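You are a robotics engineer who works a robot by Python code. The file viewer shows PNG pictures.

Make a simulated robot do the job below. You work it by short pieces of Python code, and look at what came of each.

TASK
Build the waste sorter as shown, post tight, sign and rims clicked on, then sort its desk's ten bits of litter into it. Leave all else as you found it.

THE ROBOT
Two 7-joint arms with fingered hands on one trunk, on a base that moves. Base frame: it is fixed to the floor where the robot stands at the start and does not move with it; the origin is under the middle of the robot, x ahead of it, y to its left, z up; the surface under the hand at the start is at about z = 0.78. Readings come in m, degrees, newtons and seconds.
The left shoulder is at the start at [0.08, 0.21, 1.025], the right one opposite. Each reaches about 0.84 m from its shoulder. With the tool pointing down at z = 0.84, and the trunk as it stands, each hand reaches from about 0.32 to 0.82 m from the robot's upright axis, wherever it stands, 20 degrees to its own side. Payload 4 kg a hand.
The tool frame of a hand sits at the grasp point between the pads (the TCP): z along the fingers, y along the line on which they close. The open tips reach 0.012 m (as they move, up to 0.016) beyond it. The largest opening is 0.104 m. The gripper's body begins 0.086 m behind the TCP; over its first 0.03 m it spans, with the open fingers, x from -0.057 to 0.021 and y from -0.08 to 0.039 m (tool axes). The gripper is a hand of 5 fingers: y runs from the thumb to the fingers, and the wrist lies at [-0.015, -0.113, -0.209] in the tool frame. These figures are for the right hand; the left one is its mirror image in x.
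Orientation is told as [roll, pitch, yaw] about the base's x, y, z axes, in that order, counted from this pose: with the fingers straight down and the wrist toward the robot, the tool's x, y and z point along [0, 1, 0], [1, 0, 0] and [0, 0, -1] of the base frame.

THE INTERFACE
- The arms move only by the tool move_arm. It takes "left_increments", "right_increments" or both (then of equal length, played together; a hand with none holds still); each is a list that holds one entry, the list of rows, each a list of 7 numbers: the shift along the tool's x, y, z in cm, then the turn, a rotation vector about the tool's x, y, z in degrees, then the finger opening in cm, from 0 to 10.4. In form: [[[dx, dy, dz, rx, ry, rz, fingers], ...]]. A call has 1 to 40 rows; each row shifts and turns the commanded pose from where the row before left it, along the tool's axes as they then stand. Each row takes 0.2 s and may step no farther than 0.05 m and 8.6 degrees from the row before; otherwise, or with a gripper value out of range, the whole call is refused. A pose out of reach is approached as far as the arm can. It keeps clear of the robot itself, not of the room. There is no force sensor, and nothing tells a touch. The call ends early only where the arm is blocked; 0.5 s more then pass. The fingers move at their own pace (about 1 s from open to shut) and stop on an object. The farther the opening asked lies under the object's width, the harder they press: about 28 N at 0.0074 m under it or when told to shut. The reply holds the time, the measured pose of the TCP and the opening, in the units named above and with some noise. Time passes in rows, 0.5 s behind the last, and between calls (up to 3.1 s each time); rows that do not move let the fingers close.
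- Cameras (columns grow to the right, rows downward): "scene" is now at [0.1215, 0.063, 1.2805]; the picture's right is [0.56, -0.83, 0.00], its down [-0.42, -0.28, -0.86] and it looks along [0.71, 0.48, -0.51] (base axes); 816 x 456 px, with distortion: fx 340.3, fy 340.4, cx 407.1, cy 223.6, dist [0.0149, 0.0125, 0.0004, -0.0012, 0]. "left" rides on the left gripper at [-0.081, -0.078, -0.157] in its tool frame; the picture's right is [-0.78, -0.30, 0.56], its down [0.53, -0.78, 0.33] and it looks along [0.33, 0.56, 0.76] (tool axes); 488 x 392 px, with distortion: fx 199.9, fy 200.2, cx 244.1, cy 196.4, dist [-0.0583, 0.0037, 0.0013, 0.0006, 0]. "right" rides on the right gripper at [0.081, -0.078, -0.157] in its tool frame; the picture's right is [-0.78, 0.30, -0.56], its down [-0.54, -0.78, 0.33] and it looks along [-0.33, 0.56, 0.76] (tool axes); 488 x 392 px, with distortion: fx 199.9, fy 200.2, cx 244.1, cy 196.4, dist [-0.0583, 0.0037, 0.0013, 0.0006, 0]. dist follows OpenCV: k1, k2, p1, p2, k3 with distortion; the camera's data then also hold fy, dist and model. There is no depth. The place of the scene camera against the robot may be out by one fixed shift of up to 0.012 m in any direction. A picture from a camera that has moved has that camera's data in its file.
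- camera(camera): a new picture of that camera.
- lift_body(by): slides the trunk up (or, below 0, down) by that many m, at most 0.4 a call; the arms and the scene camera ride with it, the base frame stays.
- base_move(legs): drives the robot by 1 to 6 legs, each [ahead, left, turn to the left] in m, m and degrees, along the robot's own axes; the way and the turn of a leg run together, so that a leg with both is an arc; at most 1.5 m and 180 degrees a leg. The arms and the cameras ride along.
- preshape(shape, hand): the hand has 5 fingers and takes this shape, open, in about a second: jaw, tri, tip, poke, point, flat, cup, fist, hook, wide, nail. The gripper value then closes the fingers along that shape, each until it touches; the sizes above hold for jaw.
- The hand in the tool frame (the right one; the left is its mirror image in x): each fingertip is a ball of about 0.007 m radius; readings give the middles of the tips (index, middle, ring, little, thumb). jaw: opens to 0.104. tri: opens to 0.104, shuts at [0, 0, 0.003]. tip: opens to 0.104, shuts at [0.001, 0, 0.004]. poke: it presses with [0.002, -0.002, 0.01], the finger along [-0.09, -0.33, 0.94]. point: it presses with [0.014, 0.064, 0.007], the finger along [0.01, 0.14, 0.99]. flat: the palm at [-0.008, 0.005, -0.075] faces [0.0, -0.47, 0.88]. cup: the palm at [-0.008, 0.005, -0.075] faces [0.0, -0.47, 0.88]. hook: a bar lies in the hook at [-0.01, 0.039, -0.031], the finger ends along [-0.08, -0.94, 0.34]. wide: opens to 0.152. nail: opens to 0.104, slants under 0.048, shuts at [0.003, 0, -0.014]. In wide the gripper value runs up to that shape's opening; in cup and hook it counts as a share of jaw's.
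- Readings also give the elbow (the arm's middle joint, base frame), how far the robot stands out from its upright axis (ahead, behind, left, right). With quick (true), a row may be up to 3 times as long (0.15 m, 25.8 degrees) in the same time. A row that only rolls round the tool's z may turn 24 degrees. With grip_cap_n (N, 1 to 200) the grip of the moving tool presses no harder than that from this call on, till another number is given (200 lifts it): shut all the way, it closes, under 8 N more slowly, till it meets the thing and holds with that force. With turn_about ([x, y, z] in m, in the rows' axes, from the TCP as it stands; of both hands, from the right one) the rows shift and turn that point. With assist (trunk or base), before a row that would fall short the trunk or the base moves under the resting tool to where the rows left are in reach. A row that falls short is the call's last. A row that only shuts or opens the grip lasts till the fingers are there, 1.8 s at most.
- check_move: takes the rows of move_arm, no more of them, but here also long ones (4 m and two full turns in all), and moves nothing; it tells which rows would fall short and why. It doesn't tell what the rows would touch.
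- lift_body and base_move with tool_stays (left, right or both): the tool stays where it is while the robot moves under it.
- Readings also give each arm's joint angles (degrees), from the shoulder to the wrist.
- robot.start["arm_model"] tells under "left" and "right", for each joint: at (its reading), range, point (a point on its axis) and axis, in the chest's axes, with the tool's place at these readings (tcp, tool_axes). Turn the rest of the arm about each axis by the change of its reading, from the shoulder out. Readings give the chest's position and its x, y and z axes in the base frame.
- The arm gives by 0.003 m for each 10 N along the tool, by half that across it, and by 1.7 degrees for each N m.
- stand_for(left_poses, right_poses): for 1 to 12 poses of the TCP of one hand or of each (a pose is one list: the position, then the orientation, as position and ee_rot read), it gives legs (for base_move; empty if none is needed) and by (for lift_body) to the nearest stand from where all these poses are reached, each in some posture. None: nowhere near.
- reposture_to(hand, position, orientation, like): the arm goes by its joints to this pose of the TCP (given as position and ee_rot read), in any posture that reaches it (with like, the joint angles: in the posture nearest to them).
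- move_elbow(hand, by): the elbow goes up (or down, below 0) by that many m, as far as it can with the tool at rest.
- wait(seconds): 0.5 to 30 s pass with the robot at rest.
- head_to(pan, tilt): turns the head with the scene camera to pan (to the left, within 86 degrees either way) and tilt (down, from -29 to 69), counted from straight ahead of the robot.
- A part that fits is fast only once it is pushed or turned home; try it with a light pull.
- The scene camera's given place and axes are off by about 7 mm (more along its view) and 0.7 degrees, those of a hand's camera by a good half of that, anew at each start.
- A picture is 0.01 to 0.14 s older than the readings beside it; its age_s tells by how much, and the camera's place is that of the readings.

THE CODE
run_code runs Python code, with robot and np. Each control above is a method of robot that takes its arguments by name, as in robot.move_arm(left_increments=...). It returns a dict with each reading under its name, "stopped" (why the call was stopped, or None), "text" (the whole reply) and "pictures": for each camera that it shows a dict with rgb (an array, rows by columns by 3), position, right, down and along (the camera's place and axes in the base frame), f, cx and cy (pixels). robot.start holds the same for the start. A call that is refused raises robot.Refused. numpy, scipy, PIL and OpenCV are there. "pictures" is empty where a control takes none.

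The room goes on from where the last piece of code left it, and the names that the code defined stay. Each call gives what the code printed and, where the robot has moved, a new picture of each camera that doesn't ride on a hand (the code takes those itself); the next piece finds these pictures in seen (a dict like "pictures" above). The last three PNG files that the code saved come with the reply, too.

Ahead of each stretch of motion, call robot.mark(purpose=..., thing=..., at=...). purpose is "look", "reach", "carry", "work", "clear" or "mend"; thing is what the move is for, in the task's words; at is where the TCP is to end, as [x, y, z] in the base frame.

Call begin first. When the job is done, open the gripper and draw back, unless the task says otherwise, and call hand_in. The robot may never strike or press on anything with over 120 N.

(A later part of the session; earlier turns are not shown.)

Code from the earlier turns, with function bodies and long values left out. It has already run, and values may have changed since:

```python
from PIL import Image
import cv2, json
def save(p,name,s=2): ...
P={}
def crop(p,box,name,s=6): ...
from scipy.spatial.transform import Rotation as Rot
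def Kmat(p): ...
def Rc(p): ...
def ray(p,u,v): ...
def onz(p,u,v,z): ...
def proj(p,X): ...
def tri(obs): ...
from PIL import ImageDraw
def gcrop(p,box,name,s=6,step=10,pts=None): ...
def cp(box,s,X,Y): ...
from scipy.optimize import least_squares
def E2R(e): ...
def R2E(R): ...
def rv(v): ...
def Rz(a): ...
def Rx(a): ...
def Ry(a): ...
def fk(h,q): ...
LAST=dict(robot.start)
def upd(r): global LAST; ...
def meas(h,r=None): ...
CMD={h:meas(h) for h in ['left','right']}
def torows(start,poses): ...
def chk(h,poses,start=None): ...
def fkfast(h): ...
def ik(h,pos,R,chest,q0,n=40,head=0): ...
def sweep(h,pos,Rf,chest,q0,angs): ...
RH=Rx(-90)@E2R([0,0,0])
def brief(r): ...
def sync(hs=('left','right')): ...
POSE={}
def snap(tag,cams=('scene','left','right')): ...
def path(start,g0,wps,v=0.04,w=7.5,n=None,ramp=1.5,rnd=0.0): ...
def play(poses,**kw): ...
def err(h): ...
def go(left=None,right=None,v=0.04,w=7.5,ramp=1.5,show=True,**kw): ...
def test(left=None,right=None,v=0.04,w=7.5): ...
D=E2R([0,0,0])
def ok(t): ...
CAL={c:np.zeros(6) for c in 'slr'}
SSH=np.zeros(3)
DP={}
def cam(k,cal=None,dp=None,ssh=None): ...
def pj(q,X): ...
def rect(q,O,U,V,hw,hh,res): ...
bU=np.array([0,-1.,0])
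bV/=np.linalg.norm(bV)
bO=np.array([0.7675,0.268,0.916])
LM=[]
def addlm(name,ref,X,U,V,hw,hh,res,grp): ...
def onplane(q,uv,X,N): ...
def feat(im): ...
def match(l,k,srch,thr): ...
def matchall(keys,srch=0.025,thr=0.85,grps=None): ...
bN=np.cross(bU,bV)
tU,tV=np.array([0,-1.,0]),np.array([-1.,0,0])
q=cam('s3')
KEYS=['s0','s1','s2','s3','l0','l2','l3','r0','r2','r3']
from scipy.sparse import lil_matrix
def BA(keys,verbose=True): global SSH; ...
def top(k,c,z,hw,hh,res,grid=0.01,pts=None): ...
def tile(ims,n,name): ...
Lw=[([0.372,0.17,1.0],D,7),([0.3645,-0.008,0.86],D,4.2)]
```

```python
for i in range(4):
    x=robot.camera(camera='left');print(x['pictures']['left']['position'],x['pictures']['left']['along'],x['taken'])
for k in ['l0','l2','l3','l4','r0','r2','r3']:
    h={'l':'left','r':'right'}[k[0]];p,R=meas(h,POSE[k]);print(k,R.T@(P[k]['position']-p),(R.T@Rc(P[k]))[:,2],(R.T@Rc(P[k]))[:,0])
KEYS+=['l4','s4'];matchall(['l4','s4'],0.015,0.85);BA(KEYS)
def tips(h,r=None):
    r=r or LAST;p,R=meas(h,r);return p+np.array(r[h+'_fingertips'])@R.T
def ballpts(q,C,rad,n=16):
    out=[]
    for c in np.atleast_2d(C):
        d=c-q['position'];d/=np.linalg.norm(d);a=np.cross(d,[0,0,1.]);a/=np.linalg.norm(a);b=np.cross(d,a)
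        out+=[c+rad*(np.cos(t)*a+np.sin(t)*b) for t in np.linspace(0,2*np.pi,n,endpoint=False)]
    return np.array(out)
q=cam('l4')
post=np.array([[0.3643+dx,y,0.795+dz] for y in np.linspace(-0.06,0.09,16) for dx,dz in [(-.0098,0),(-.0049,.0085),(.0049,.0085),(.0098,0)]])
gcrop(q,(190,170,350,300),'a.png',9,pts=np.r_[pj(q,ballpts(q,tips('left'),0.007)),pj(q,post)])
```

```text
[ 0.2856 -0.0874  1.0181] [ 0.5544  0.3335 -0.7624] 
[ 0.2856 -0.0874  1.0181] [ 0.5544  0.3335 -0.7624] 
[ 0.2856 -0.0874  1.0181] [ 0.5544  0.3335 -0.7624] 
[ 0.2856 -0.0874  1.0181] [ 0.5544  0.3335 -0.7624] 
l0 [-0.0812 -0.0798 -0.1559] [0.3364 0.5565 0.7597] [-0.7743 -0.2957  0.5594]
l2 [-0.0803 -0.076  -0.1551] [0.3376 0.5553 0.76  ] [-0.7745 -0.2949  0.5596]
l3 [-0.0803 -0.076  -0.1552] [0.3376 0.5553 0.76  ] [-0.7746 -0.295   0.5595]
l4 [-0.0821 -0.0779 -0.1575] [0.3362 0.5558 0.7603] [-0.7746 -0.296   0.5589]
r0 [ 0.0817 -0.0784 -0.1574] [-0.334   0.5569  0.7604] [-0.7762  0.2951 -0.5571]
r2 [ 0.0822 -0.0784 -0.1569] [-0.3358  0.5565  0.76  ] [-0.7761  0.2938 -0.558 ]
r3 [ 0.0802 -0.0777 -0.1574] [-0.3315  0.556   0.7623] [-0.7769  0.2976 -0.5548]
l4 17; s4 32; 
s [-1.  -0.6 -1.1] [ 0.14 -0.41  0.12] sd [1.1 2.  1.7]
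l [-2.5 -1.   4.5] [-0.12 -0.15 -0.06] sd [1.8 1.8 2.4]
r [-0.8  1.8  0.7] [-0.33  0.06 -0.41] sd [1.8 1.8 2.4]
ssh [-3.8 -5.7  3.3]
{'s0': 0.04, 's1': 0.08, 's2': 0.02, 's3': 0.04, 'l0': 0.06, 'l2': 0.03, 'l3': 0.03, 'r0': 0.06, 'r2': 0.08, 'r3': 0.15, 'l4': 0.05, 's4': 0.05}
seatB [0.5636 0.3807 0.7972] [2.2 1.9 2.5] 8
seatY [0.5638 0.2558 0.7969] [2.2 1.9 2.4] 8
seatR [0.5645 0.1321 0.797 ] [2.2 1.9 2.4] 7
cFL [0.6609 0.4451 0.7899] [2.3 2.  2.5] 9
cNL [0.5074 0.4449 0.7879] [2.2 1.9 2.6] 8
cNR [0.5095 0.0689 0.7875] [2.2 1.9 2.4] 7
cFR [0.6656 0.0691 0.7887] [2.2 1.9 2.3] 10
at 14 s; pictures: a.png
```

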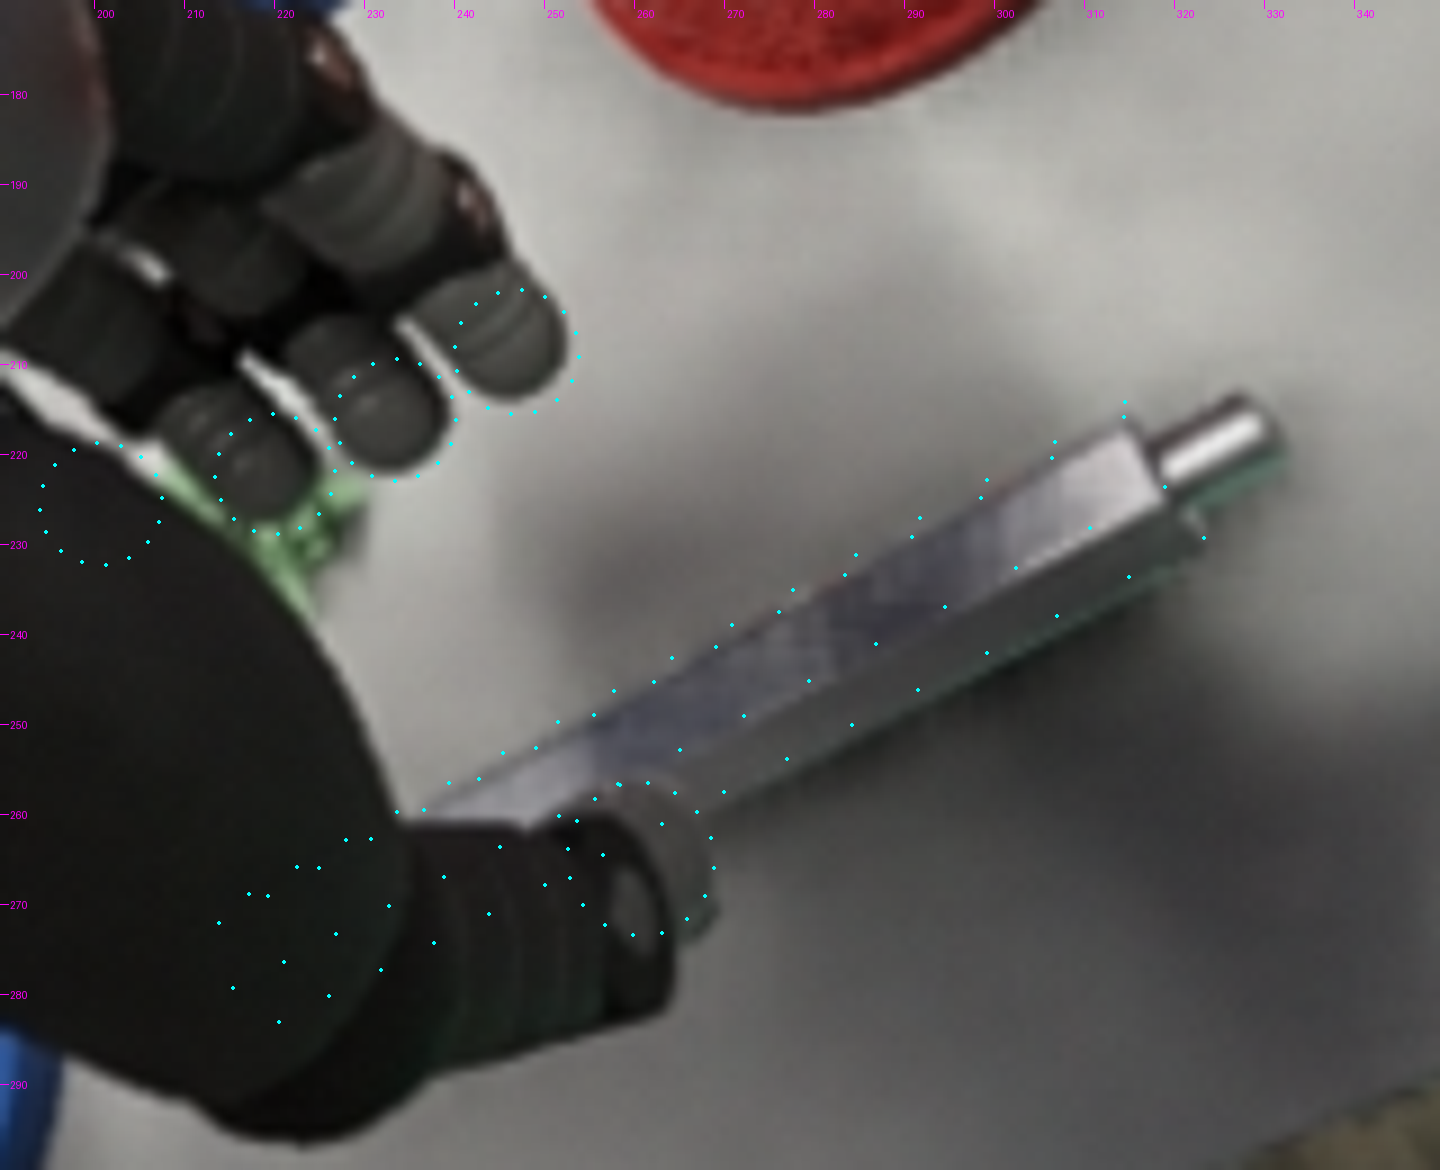

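```python
TC={'left':[],'right':[]}
def addtc(k):
    h={'l':'left','r':'right'}[k[0]];p,R=meas(h,POSE[k]);TC[h].append((R.T@(P[k]['position']-p),R.T@Rc(P[k])))
for k in ['l0','l2','l4','r0','r2','r3']: addtc(k)
def tcp_of(k):
    h={'l':'left','r':'right'}[k[0]];mir=np.diag([-1,1,1.]);o={'left':'right','right':'left'}[h]
    t=np.mean([a for a,b in TC[h]]+[mir@a for a,b in TC[o]],0)
    Rm=Rot.from_matrix(np.array([b for a,b in TC[h]]+[mir@b@mir for a,b in TC[o]])).mean().as_matrix()
    R=Rc(P[k])@Rm.T;return P[k]['position']-R@t,R
def snap(tag,cams=('scene','left','right')):
    for c in cams:
        x=robot.camera(camera=c);k=c[0]+tag;P[k]=x['pictures'][c];POSE[k]=LAST
        if c!='scene': addtc(k)
def now(h):
    x=robot.camera(camera=h);P[h[0]+'_']=x['pictures'][h];return tcp_of(h[0]+'_')
def dev(h):
    p,R=now(h);return ((p-CMD[h][0])*1000).round(1),Rot.from_matrix(R@CMD[h][1].T).as_rotvec(degrees=True).round(2)
print(dev('left'),dev('right'))
CMD['left']=now('left');CMD['right']=now('right')
go(left=[([0.3645,-0.008,0.7968],D,3.6)],v=0.025)
print(dev('left'),LAST['left_fingertips'])
snap('5',['left'])
q=cam('l5');gcrop(q,(190,140,370,300),'a.png',8,pts=np.r_[pj(q,post)])
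```

```text
(array([-1.2,  1.6,  1.1]), array([-0.12,  0.13, -0.01])) (array([ 1.3, -1.5,  3.4]), array([ 0.26, -0.17,  0.04]))
t 15.0 stopped None rows 5 chest [0.0028, -0.0003, 1.2041]
  left [0.3658, -0.0087, 0.7954] [0.3, -0.3, 0.1] open 0.038 err mm [ 1.3 -0.7 -1.4] deg [ 0.3 -0.3  0.1] q [  19.   48. -110.  105.    8.  -90.   96.] elb [0.2912, 0.3028, 1.0141]
  * left joints allow a turn about the tool's z of [90.0, -40.0]
(array([ 1.3,  0.1, -1.5]), array([ 0.04, -0.3 ,  0.03])) [[-0.0059, 0.0246, 0.0039], [0.011, 0.0252, 0.0037], [0.027, 0.0257, 0.0001], [0.0423, 0.0278, -0.0117], [0.0004, -0.0264, 0.0025]]
at 15 s; pictures: scene, a.png
```

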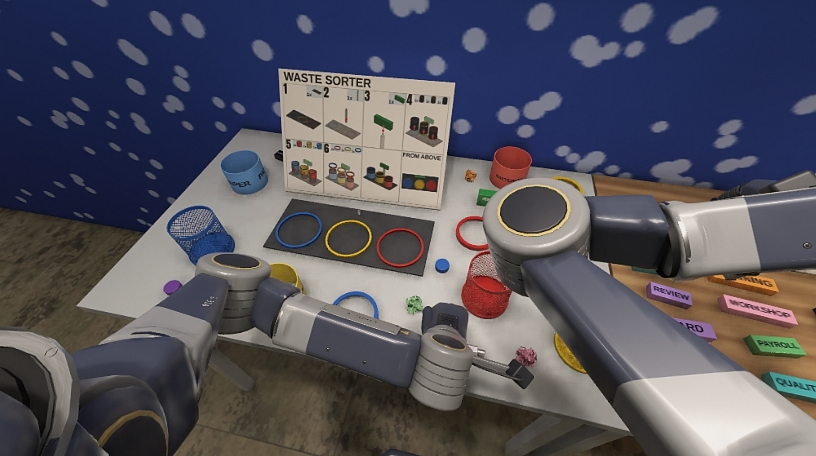

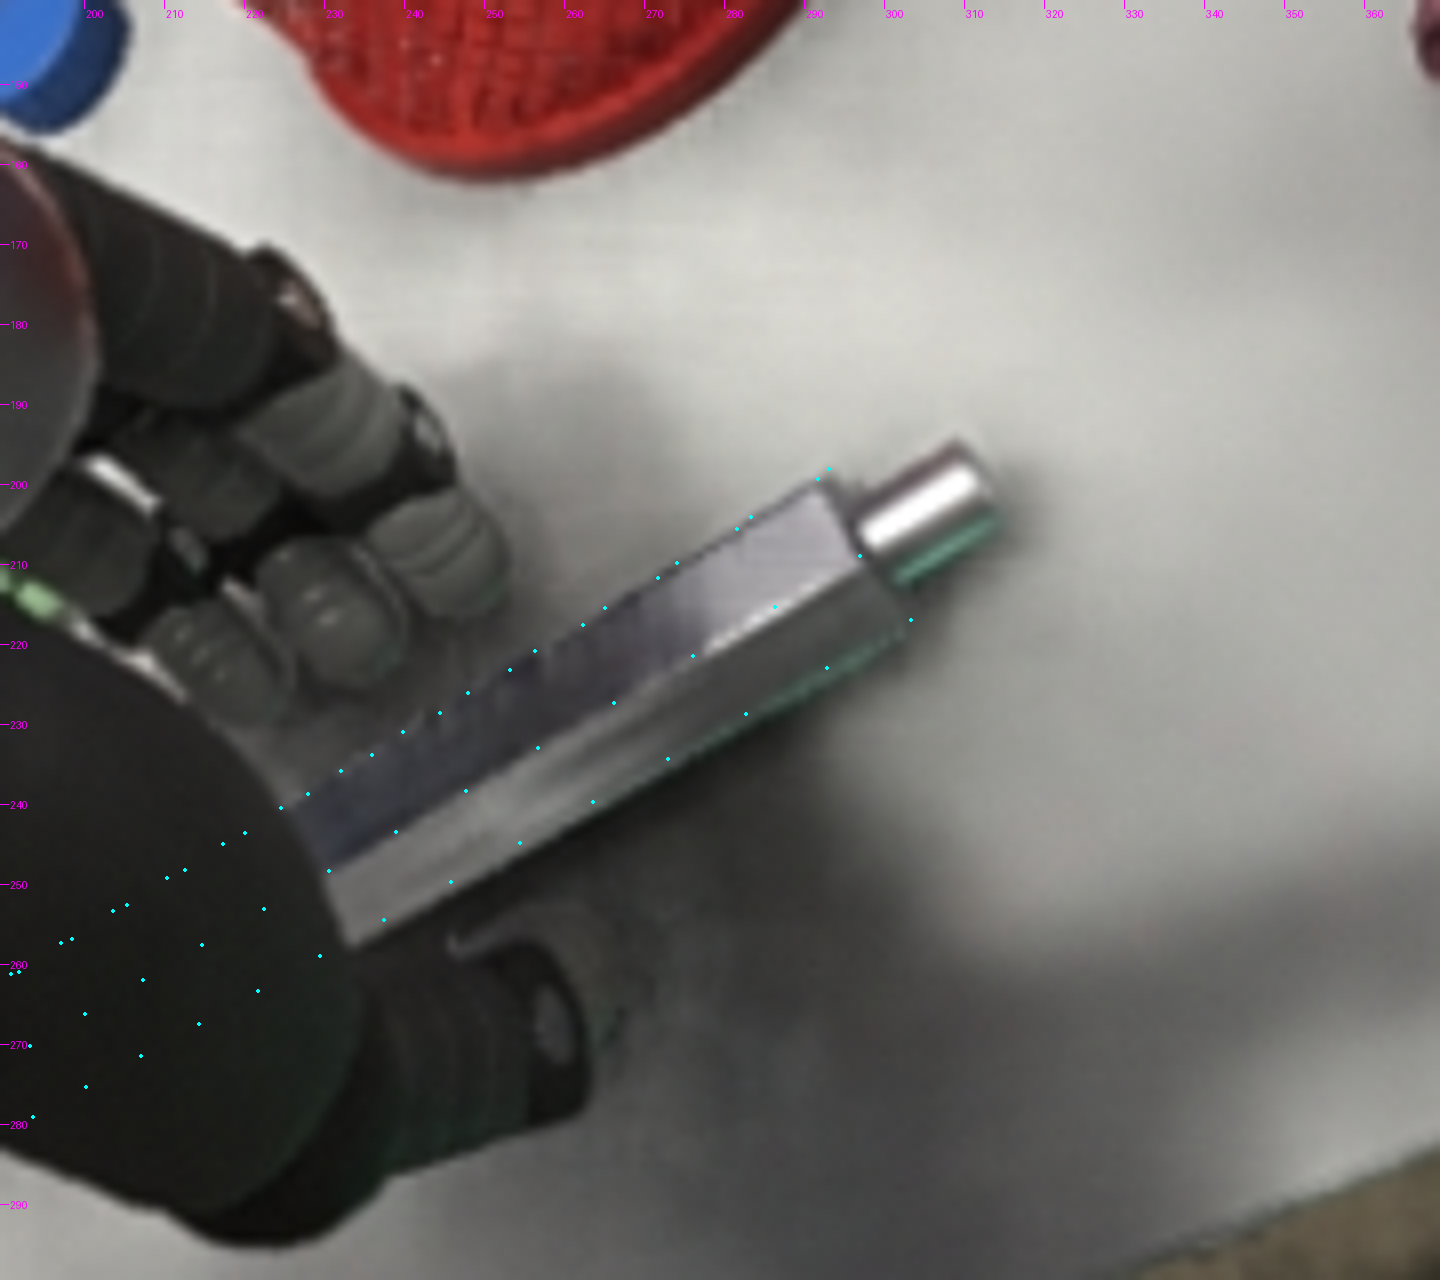

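```python
CMD['left']=(CMD['left'][0]+np.array([0.0012,-0.0008,-0.0011]),Ry(-0.2)@CMD['left'][1])
go(left=[([0.3648,-0.0085,0.7925],D,3.0)],v=0.025)
print(dev('left'),LAST['left_fingertips'])
```

```text
t 15.7 stopped None rows 1 chest [0.0027, -0.0003, 1.2041]
  left [0.366, -0.0076, 0.7915] [0.2, -0.2, 0.1] open 0.0291 err mm [ 1.2  0.9 -1. ] deg [ 0.2 -0.2  0.1] q [  20.   48. -110.  105.    7.  -90.   96.] elb [0.2878, 0.3041, 1.0088]
  * left joints allow a turn about the tool's z of [90.0, -40.0]
(array([ 0.4,  0.4, -0.7]), array([ 0.01, -0.25, -0.01])) [[-0.0057, 0.0177, 0.0025], [0.0101, 0.0209, 0.003], [0.0269, 0.0227, 0.0004], [0.044, 0.0251, -0.0119], [-0.0015, -0.0138, 0.0009]]
at 16 s; pictures: scene
```

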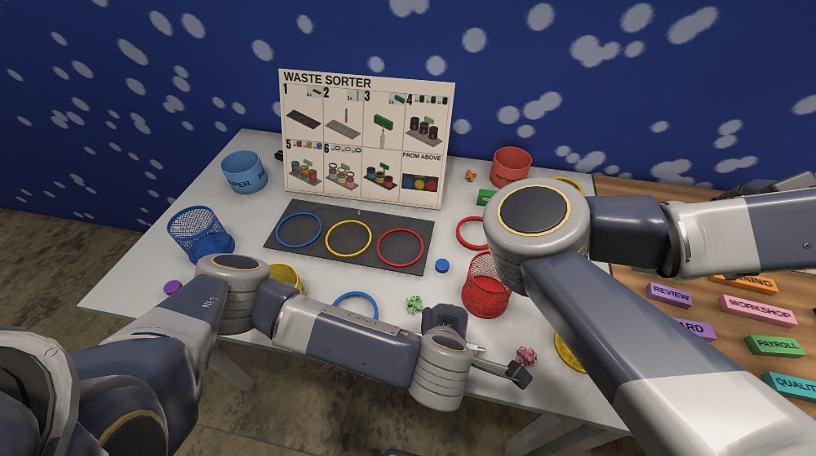

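```python
def grip(h,g,n=1,**kw):
    r=play({h:[(CMD[h][0],CMD[h][1],g)]*n},**kw);print('t',r['t'],r['stopped'],'open',r[h+'_opening'],'tips',r[h+'_fingertips'])
    for k in r:
        if k not in robot.start and 'joints allow' not in k: print('  *',k,r[k])
    return r
p=CMD['left'][0]+[0,0,0.0015]
r=play({'left':[(p,D,2.6),(p,D,0.0),(p,D,0.0)]});print(r['stopped'],r['left_opening'],r['left_fingertips'],dev('left'))
snap('6',['left'])
q=cam('l6');gcrop(q,(190,140,370,300),'a.png',8,pts=np.r_[pj(q,post)])
```

```text
None 0.0125 [[-0.005, 0.0148, 0.0043], [0.0122, 0.013, 0.0047], [0.0289, 0.0104, -0.0008], [0.0422, 0.0113, -0.0116], [-0.0014, -0.0134, 0.0027]] (array([-1.3, -0.4, -0.5]), array([ 0.03, -0.24,  0.02]))
at 17 s; pictures: scene, a.png
```

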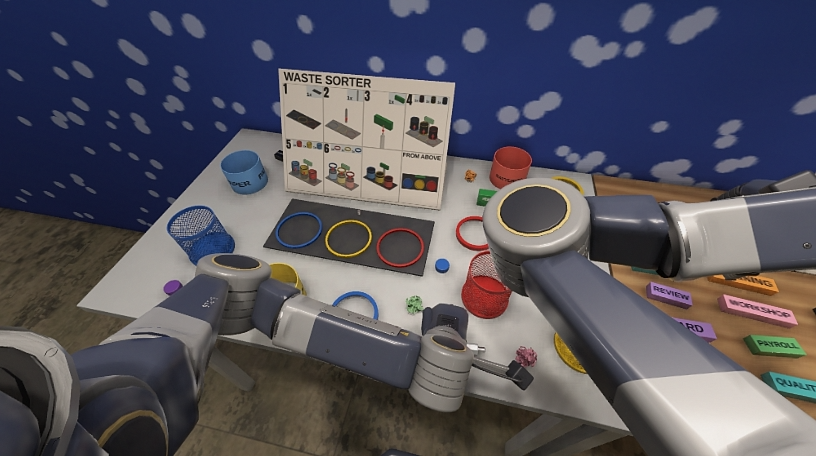

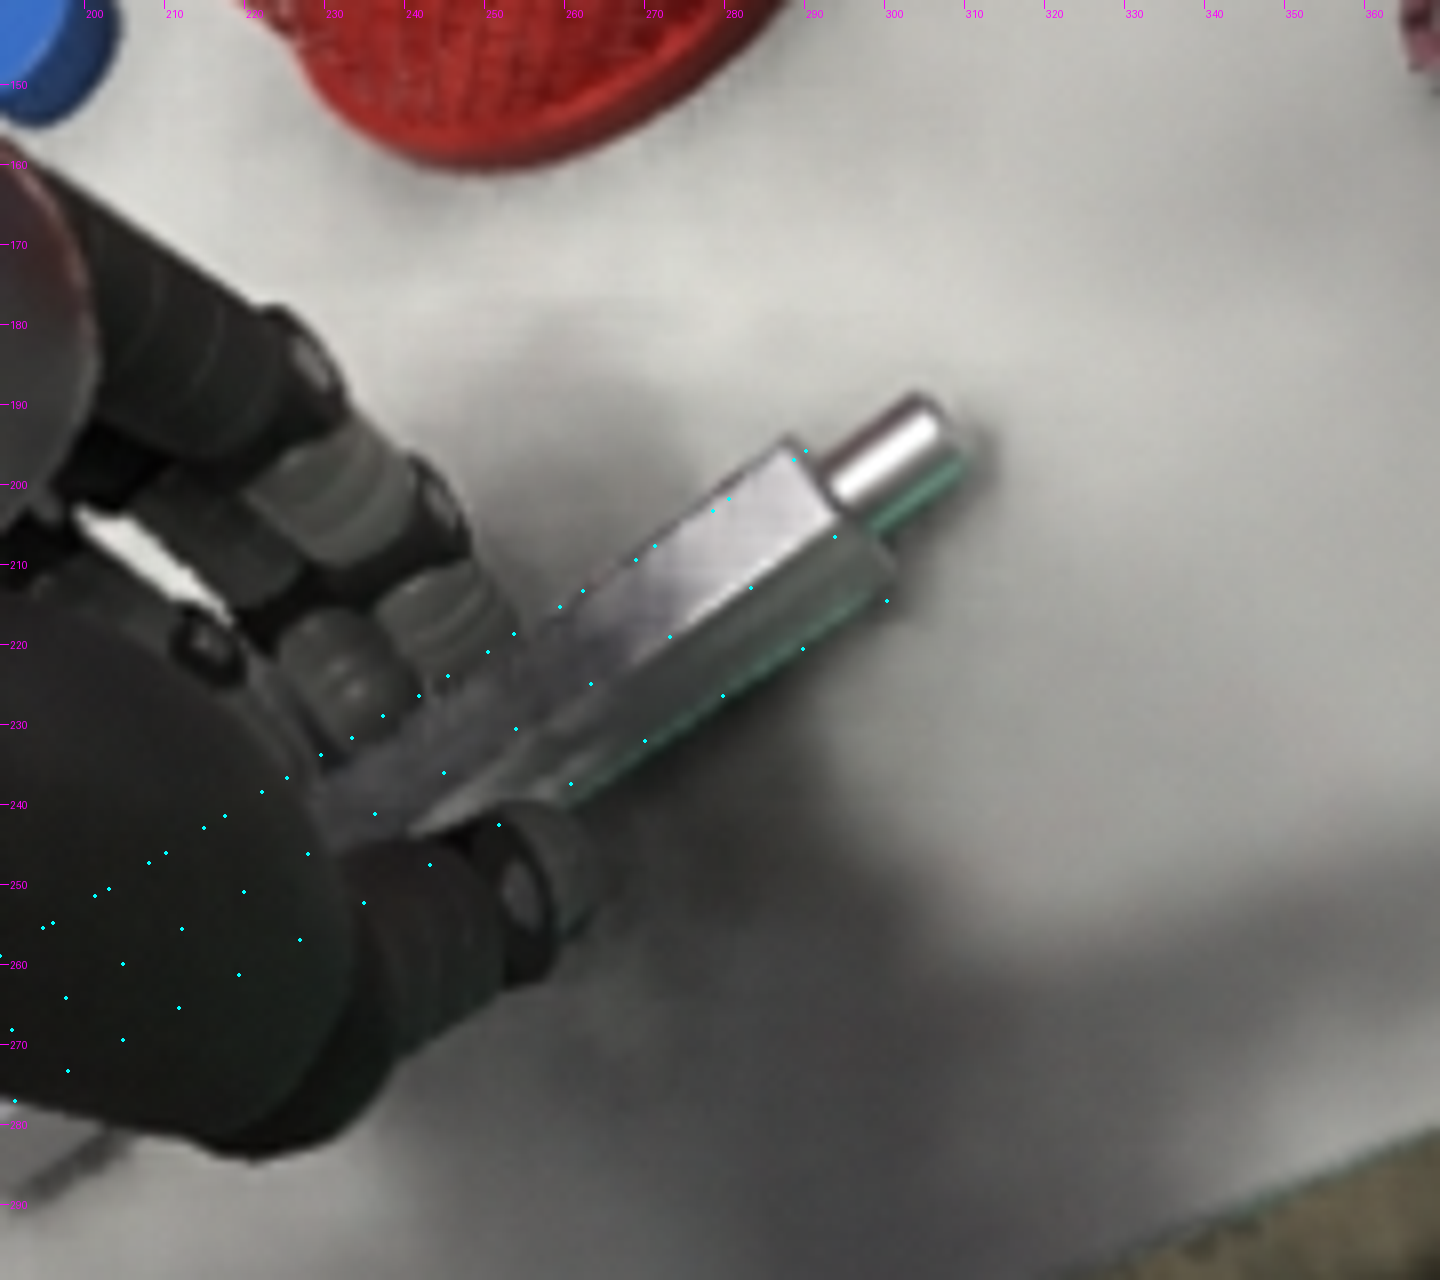

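```python
robot.mark(purpose="carry", thing="post", at=[0.65,0.256,0.90])
go(left=[(CMD['left'][0]+[0,0,0.03],D,0)],v=0.01)
print(LAST['left_fingertips'])
snap('7')
gcrop(cam('l7'),(150,140,370,320),'a.png',7)
```

```text
t 18.5 stopped None rows 5 chest [0.0028, -0.0003, 1.2045]
  left [0.3663, -0.0078, 0.8234] [0.4, -0.1, 0.0] open 0.0124 err mm [ 1.5  0.7 -0.6] deg [ 0.4 -0.1  0. ] q [  18.   50. -106.  109.   11.  -94.   94.] elb [0.2964, 0.3002, 1.0163]
  * left joints allow a turn about the tool's z of [80.0, -30.0]
[[-0.005, 0.0148, 0.0043], [0.0122, 0.013, 0.0047], [0.0264, 0.0111, -0.0008], [0.0422, 0.0113, -0.0116], [-0.0014, -0.0134, 0.0027]]
at 19 s; pictures: scene, a.png
```

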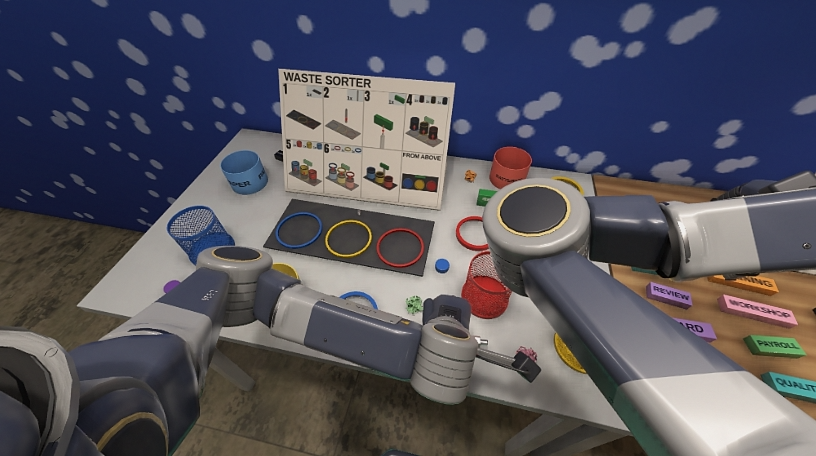

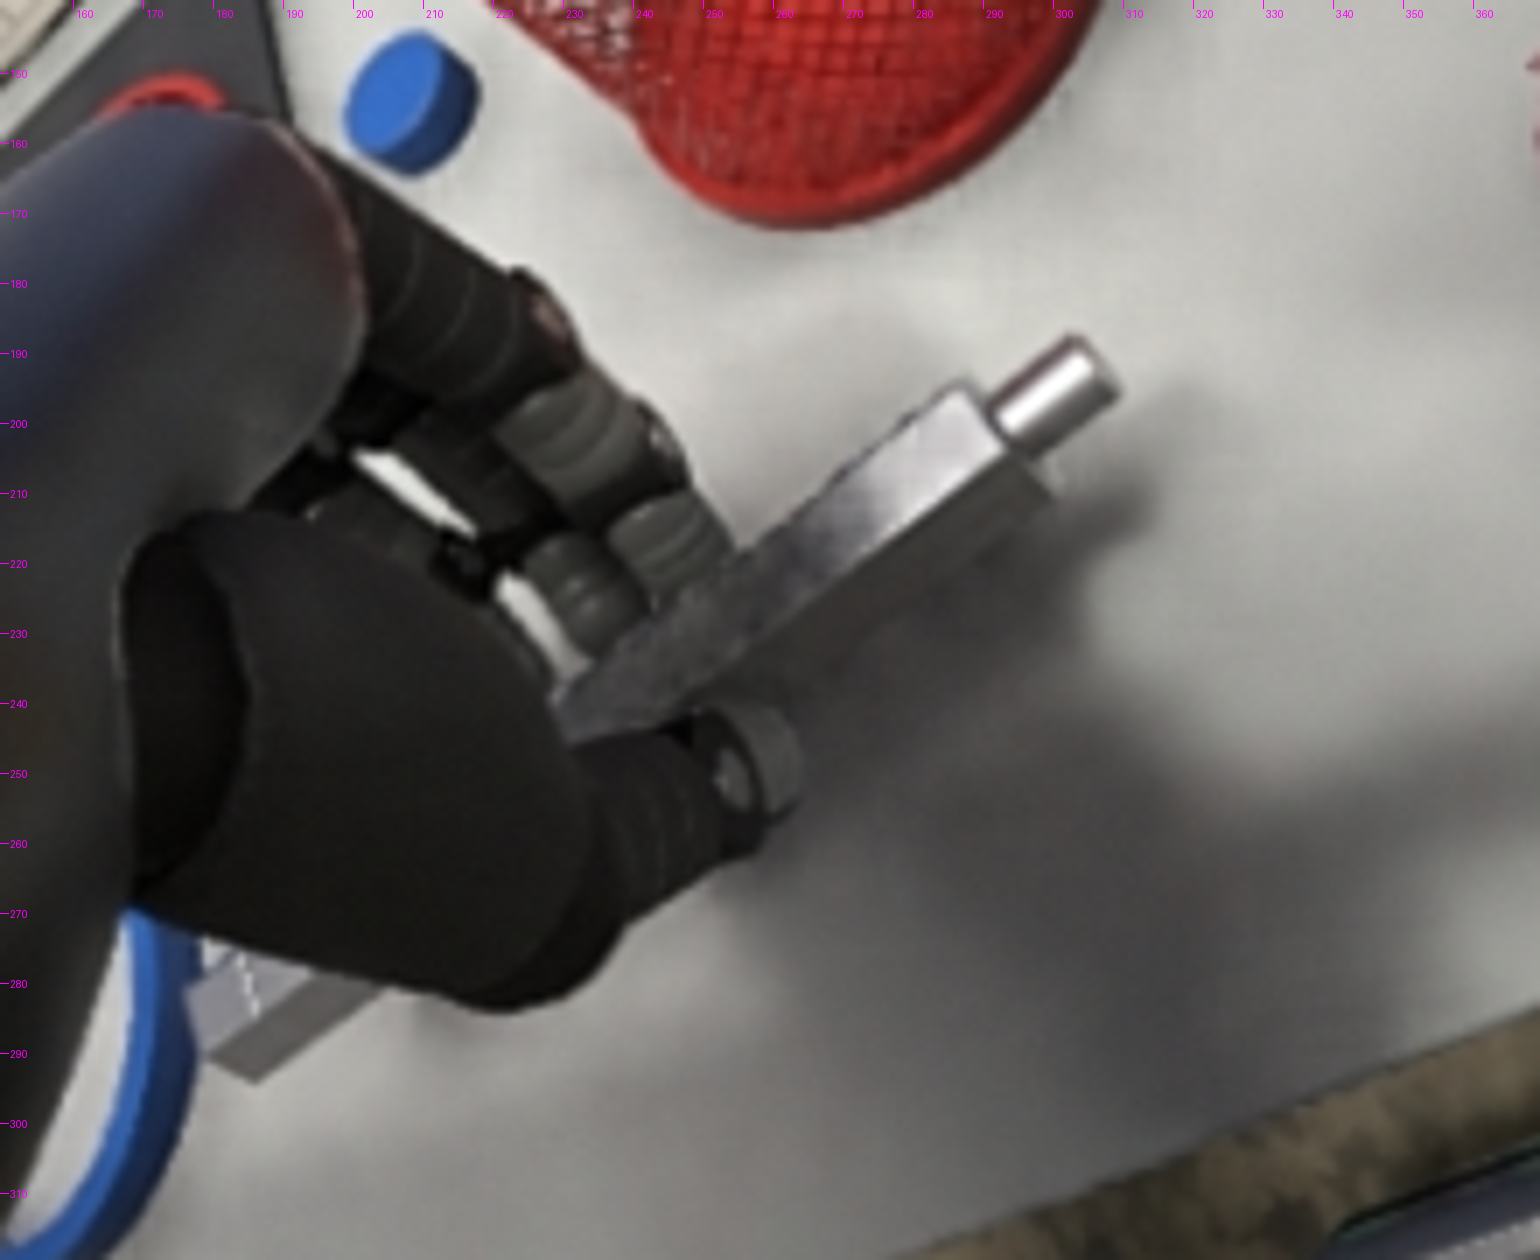

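```python
save(P['l7'],'a.png')
tile([top(k,(0.2,0.0),0.77,0.35,0.25,0.001,0.05) for k in ['r0','r2','l7','s3']],2,'b.png')
print(LAST['stands out'])
```

```text
[0.539, 0.27, 0.358, 0.394]
at 19 s; pictures: a.png, b.png
```

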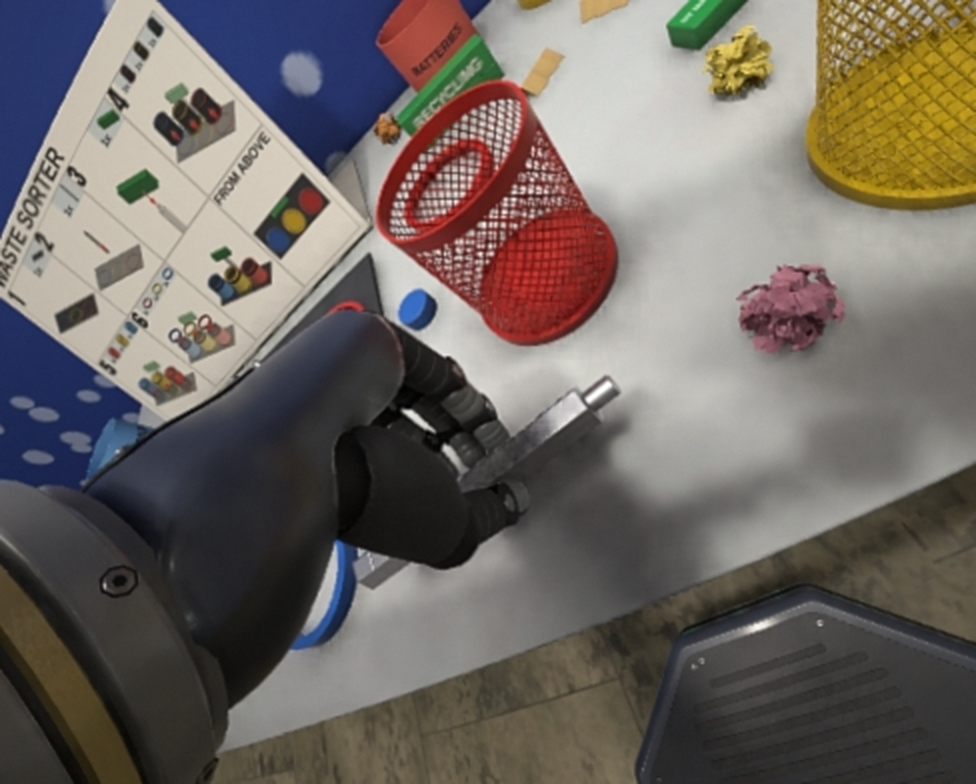

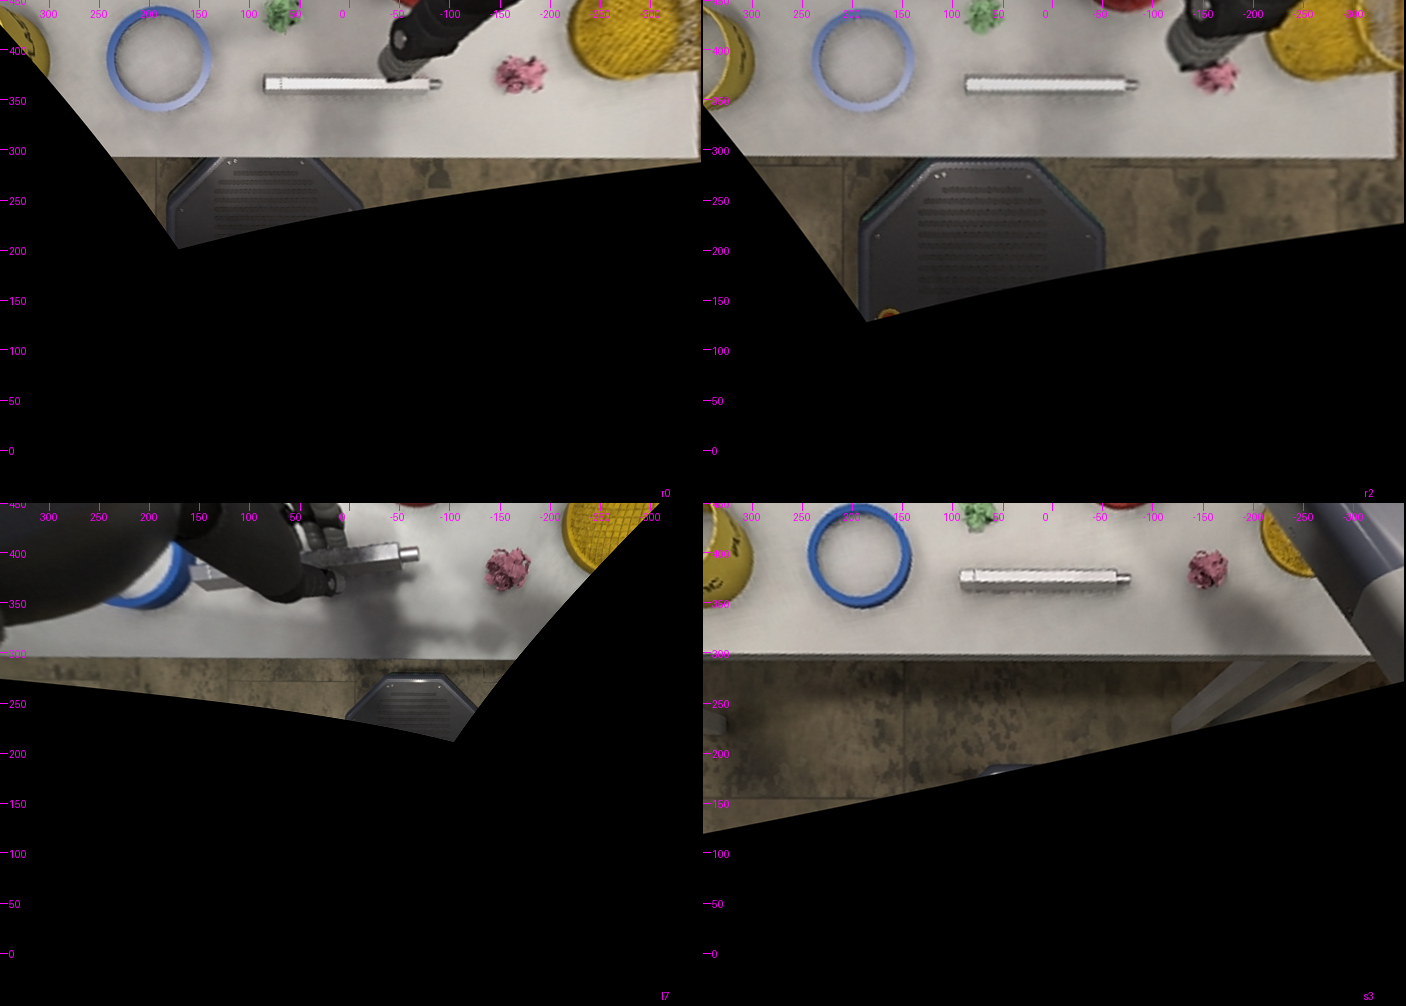

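```python
# hex model: post frame z = axis (0 at hole end, 0.15 at shoulder), x toward a corner
RHX=0.0098
def hexc(i,z): return np.array([RHX*np.cos(np.radians(60*i)),RHX*np.sin(np.radians(60*i)),z])
# in the lying pose: post z = -y base, post x = +x base, post y = +z base
Rp0=np.array([[1,0,0],[0,0,1],[0,-1,0.]]).T
def fit6(obs,p0,R0,prior=(0.01,0.3)):
    def f(x):
        R=cv2.Rodrigues(x[3:])[0]@R0
        return np.r_[np.concatenate([(pj(cam(k),p0+x[:3]+R@X)[0]-uv)/0.4 for k,X,uv in obs]),x[:3]/prior[0],x[3:]/prior[1]]
    s=least_squares(f,np.zeros(6),x_scale=[1e-3]*3+[1e-2]*3);x=s.x
    print('res px',(s.fun[:-6]*0.4).round(1),'sd mm',(np.sqrt(np.diag(np.linalg.inv(s.jac.T@s.jac)))[:3]*1000).round(1))
    return p0+x[:3],cv2.Rodrigues(x[3:])[0]@R0
b=(150,140)
obs=[('l7',hexc(1,.15),cp(b,7,962,380)),('l7',hexc(2,.15),cp(b,7,1008,447)),('l7',hexc(3,.15),cp(b,7,1055,497)),
     ('l7',hexc(1,0),cp(b,7,186,992)),('l7',hexc(2,0),cp(b,7,207,1052)),('l7',hexc(3,0),cp(b,7,254,1083))]
matchall(['l7','l6'],0.015,0.85);KEYS+=['l7','l6'];BA(KEYS,False)
pp,Rp=fit6(obs,np.array([0.358,0.09,0.823]),Rp0)
pt,Rt=tcp_of('l7');POST=(Rt.T@(pp-pt),Rt.T@Rp);print(pp,POST)
def upright(yaw):
    """tool rotation that stands the post upright; yaw 0 = tool pointing to -y"""
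    R=Rz(yaw)@RH;a=R@POST[1][:,2];c=np.cross(a,[0,0,1.]);s=np.linalg.norm(c)
    return cv2.Rodrigues(c/s*np.arctan2(s,a[2]))[0]@R
sh=np.array([0.12,0.10,0]);stud=np.array([0.647,0.256,0.80])
def tcp_for(bot,R): return np.array(bot)-R@POST[0]
for y0 in [60,75,90]:
    ps=[(np.array([0.38,0.0,0.9]),D),(np.array([0.46,0.08,0.98]),Rz(y0/2)@Rx(-45)@D),(tcp_for(stud-sh+[0,0,0.07],upright(y0)),upright(y0))]+[(tcp_for(stud-sh,upright(y)),upright(y)) for y in range(y0,-60,-15)]
    print(y0,chk('left',ps)['text'].split('\n')[0])
```

```text
l7 16; l6 13; res px [ 0.1  0.3 -0.2 -0.1  0.2 -0.2  0.3 -0.1 -0.6  0.3  0.3 -0.3] sd mm [0.4 0.8 0.7]
[0.3547 0.0892 0.8205] (array([ 0.0977, -0.011 ,  0.0033]), array([[ 0.0958,  0.0412, -0.9946],
       [ 0.9938, -0.06  ,  0.0932],
       [-0.0558, -0.9974, -0.0467]]))
60 left hand would fall short: row 11 (row 11: joint 4 at its end (1 is at the shoulder); short by 0.002 m and 10.0 degrees; the last pose is in reach with the trunk moved by -0.2 m; with assist the robot looks for a place from which the rows are in reach)
75 left hand would fall short: row 4, 5, 6, 7, 8, 9, 10, 11, 12 (row 4: joint 1, 7 at its end (1 is at the shoulder); short by 0.055 m and 0.0 degrees; the last pose is in reach with the trunk moved by -0.2 m; with assist the robot looks for a place from which the rows are in reach)
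90 left hand would fall short: row 4, 5, 6, 7, 8, 9, 13 (row 4: joint 7 at its end (1 is at the shoulder); short by 0.051 m and 0.0 degrees; the last pose is in reach with the trunk moved by -0.2 m; with assist the robot looks for a place from which the rows are in reach)
at 19 s; pictures: scene
```

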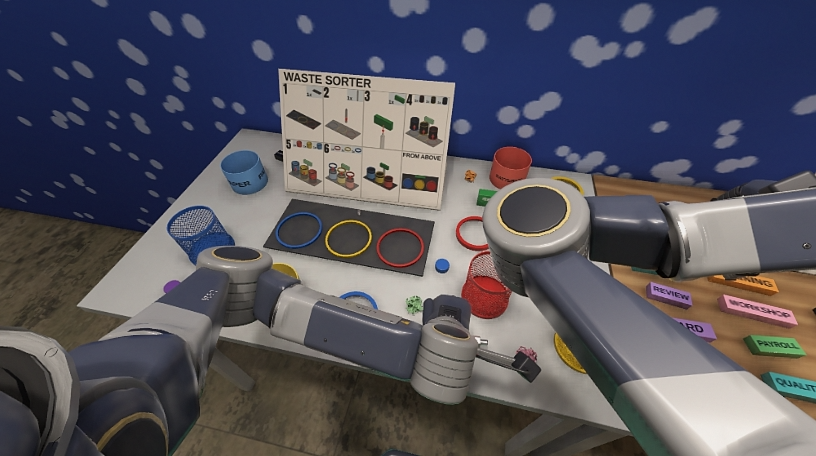

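```python
def track(h,poses,q0,chest):
    q=np.array(q0,float);out=[]
    for p,R,*_ in poses:
        q,e,pts=ik(h,p,R,chest,q,60);out.append((q.copy(),e,pts))
    return out
ch=np.array(LAST['chest position'])
Ru=upright(5);HO=np.array([0.45,0.04,0.885])
Lw=[(np.array([0.38,0.0,0.89]),D),(tcp_for(HO,Ru),Ru)]
test(left=Lw)
tr=track('left',path(CMD['left'],0,Lw),LAST['left_joint angles'],ch)
for q,e,pts in tr[::3]+tr[-1:]: print(q.round(),round(e,4),pts[3],pts[5])
for yaw in [0,30,60,90]:
    q,e,pts=ik('right',HO+[0,0,0.19],E2R([0,0,yaw]),ch,[50,70,-71,100,48,-83,40],100);print(yaw,q.round(),round(e,4),pts[3])
for b in [(0.125,0.14),(0.125,0.18),(0.125,0.22)]:
    c2=np.array([b[0],b[1],1.204])
    q,e,_=ik('right',[0.647,0.256,0.94],E2R([0,0,40]),c2,[20,70,-71,60,48,-83,40],100)
    u=sweep('right',[0.647,0.256,0.94],lambda a:E2R([0,0,a]),c2,q,range(40,240,10));d=sweep('right',[0.647,0.256,0.94],lambda a:E2R([0,0,a]),c2,q,range(40,-240,-10))
    print(b,u[-1],d[-1])
    for n,t_,y in [('yrim',[0.83,-0.245,0.795],-15),('rsl',[0.85,-0.1,0.84],0),('org',[0.83,0,0.8],0),('pink',[0.37,-0.145,0.8],0),('yb',[0.41,-0.246,0.87],0)]:
        q,e,pts=ik('right',t_,E2R([0,0,y]),c2,[40,70,-71,60,48,-83,40],100);print('   ',n,q.round(),round(e,4))
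```

```text
15 every row is in reach
[  19.   51. -105.  111.   12.  -95.   94.] 0.0 [0.2995 0.3042 1.0226] [0.254  0.008  1.0458]
[ 31.  55. -96. 121.  19. -90.  88.] 0.0 [0.2828 0.3536 1.0367] [0.2744 0.0629 1.1127]
[  57.   52. -100.  126.   24.  -62.   83.] 0.0 [0.1957 0.4166 1.0221] [0.2891 0.1441 1.1079]
[  75.   51. -109.  121.   37.  -31.   76.] 0.0001 [0.1246 0.4413 1.0212] [0.3032 0.2041 1.0681]
[  75.   59. -120.  110.   53.    6.   75.] 0.0001 [0.1309 0.4648 1.0578] [0.3165 0.2349 1.0024]
[  71.   60. -125.  104.   54.   23.   80.] 0.0 [0.1498 0.4645 1.065 ] [0.322  0.2382 0.9676]
0 [   3.   84.  -67.   99.   47. -111.   79.] 0.0 [ 0.3768 -0.248   1.1646]
30 [ 14.  82. -66. 103.  57. -92.  49.] 0.0 [ 0.3639 -0.3015  1.1556]
60 [ 20.  81. -64.  97.  75. -80.  13.] 0.0 [ 0.3525 -0.3287  1.1486]
90 [ 18.  82. -63.  85.  95. -82. -25.] 0.0 [ 0.3565 -0.3206  1.1518]
(0.125, 0.14) (130, array([-18.,  81., -64.,  17.,  99., -93., -96.]), array([0.49, 0.  , 1.15])) (-80, array([ -46.,   84.,  -58.,    2.,   28., -107.,  124.]), array([0.42, 0.13, 1.16]))
    yrim [ 31.  64. -69.  28.  50. -40.  16.] 0.0
    rsl [ 23.  66. -70.  37.  50. -47.  16.] 0.0002
    org [ 14.  63. -75.  39.  40. -46.  35.] 0.0001
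    pink [ 107.   80. -147.  129.    3.  -38.   68.] 0.0255
    yb [ 107.  106. -138.  124.   15.  -12.   73.] 0.0001
(0.125, 0.18) (140, array([ -15.,   81.,  -66.,   16.,  100., -100., -107.]), array([0.49, 0.03, 1.15])) (-90, array([ -36.,   83.,  -76.,   15.,   50., -114.,  135.]), array([0.46, 0.13, 1.16]))
    yrim [ 30.  66. -65.  19.  56. -38.   4.] 0.0
    rsl [ 25.  67. -68.  34.  54. -46.   9.] 0.0
    org [ 19.  62. -74.  40.  42. -45.  29.] 0.0001
    pink [ 107.   88. -147.  125.    2.  -28.   72.] 0.0221
    yb [ 107.  108. -139.  118.   34.   -4.   55.] 0.0002
(0.125, 0.22) (160, array([ -21.,   84.,  -72.,    2.,   98., -112., -133.]), array([0.49, 0.1 , 1.17])) (-110, array([ -32.,   87., -116.,   11.,   97., -115.,  150.]), array([0.47, 0.15, 1.2 ]))
    yrim [ 26.  70. -58.   2.  66. -35. -15.] 0.0007
    rsl [ 27.  67. -66.  30.  58. -45.   1.] 0.0
    org [ 23.  62. -73.  40.  45. -44.  23.] 0.0002
    pink [ 107.   93. -147.  120.    0.  -18.   77.] 0.0195
    yb [106.  14. -40. 110.  43. -99. -50.] 0.0
at 19 s; pictures: scene
```

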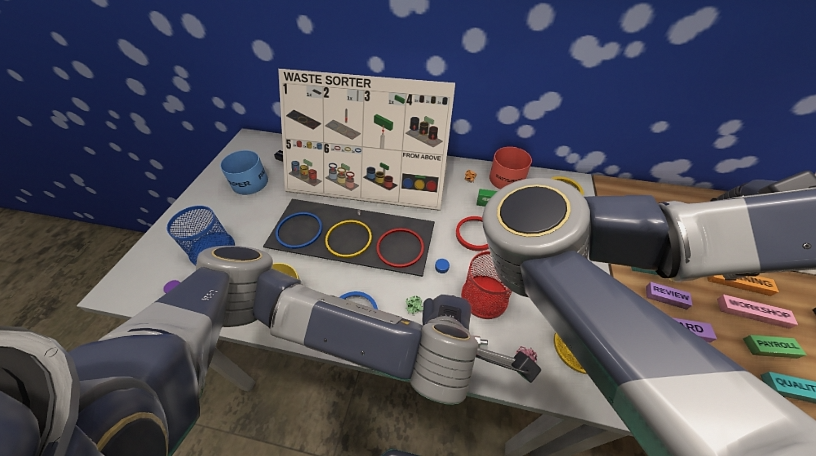

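```python
robot.mark(purpose="carry", thing="post", at=[float(x) for x in Lw[-1][0]])
go(left=Lw,v=0.035,w=7.0)
print(LAST['left_fingertips'])
snap('8'); save(P['s8'],'a.png'); save(P['l8'],'b.png')
```

```text
t 22.7 stopped None rows 16 chest [0.0039, 0.0014, 1.2051]
  left [0.4522, 0.0375, 0.9834] [-87.1, -5.2, 5.1] open 0.0119 err mm [ 0.3 -1.4  0.1] deg [0.2 0.2 0.2] q [  72.   58. -124.  104.   52.   20.   80.] elb [0.142, 0.4624, 1.0552]
  * left joints allow a turn about the tool's z of [360.0, -190.0]
[[-0.0037, 0.0144, 0.0048], [0.0122, 0.013, 0.0047], [0.0276, 0.0105, -0.0002], [0.0422, 0.0113, -0.0116], [0.0017, -0.0139, 0.0029]]
at 23 s; pictures: scene, a.png, b.png
```

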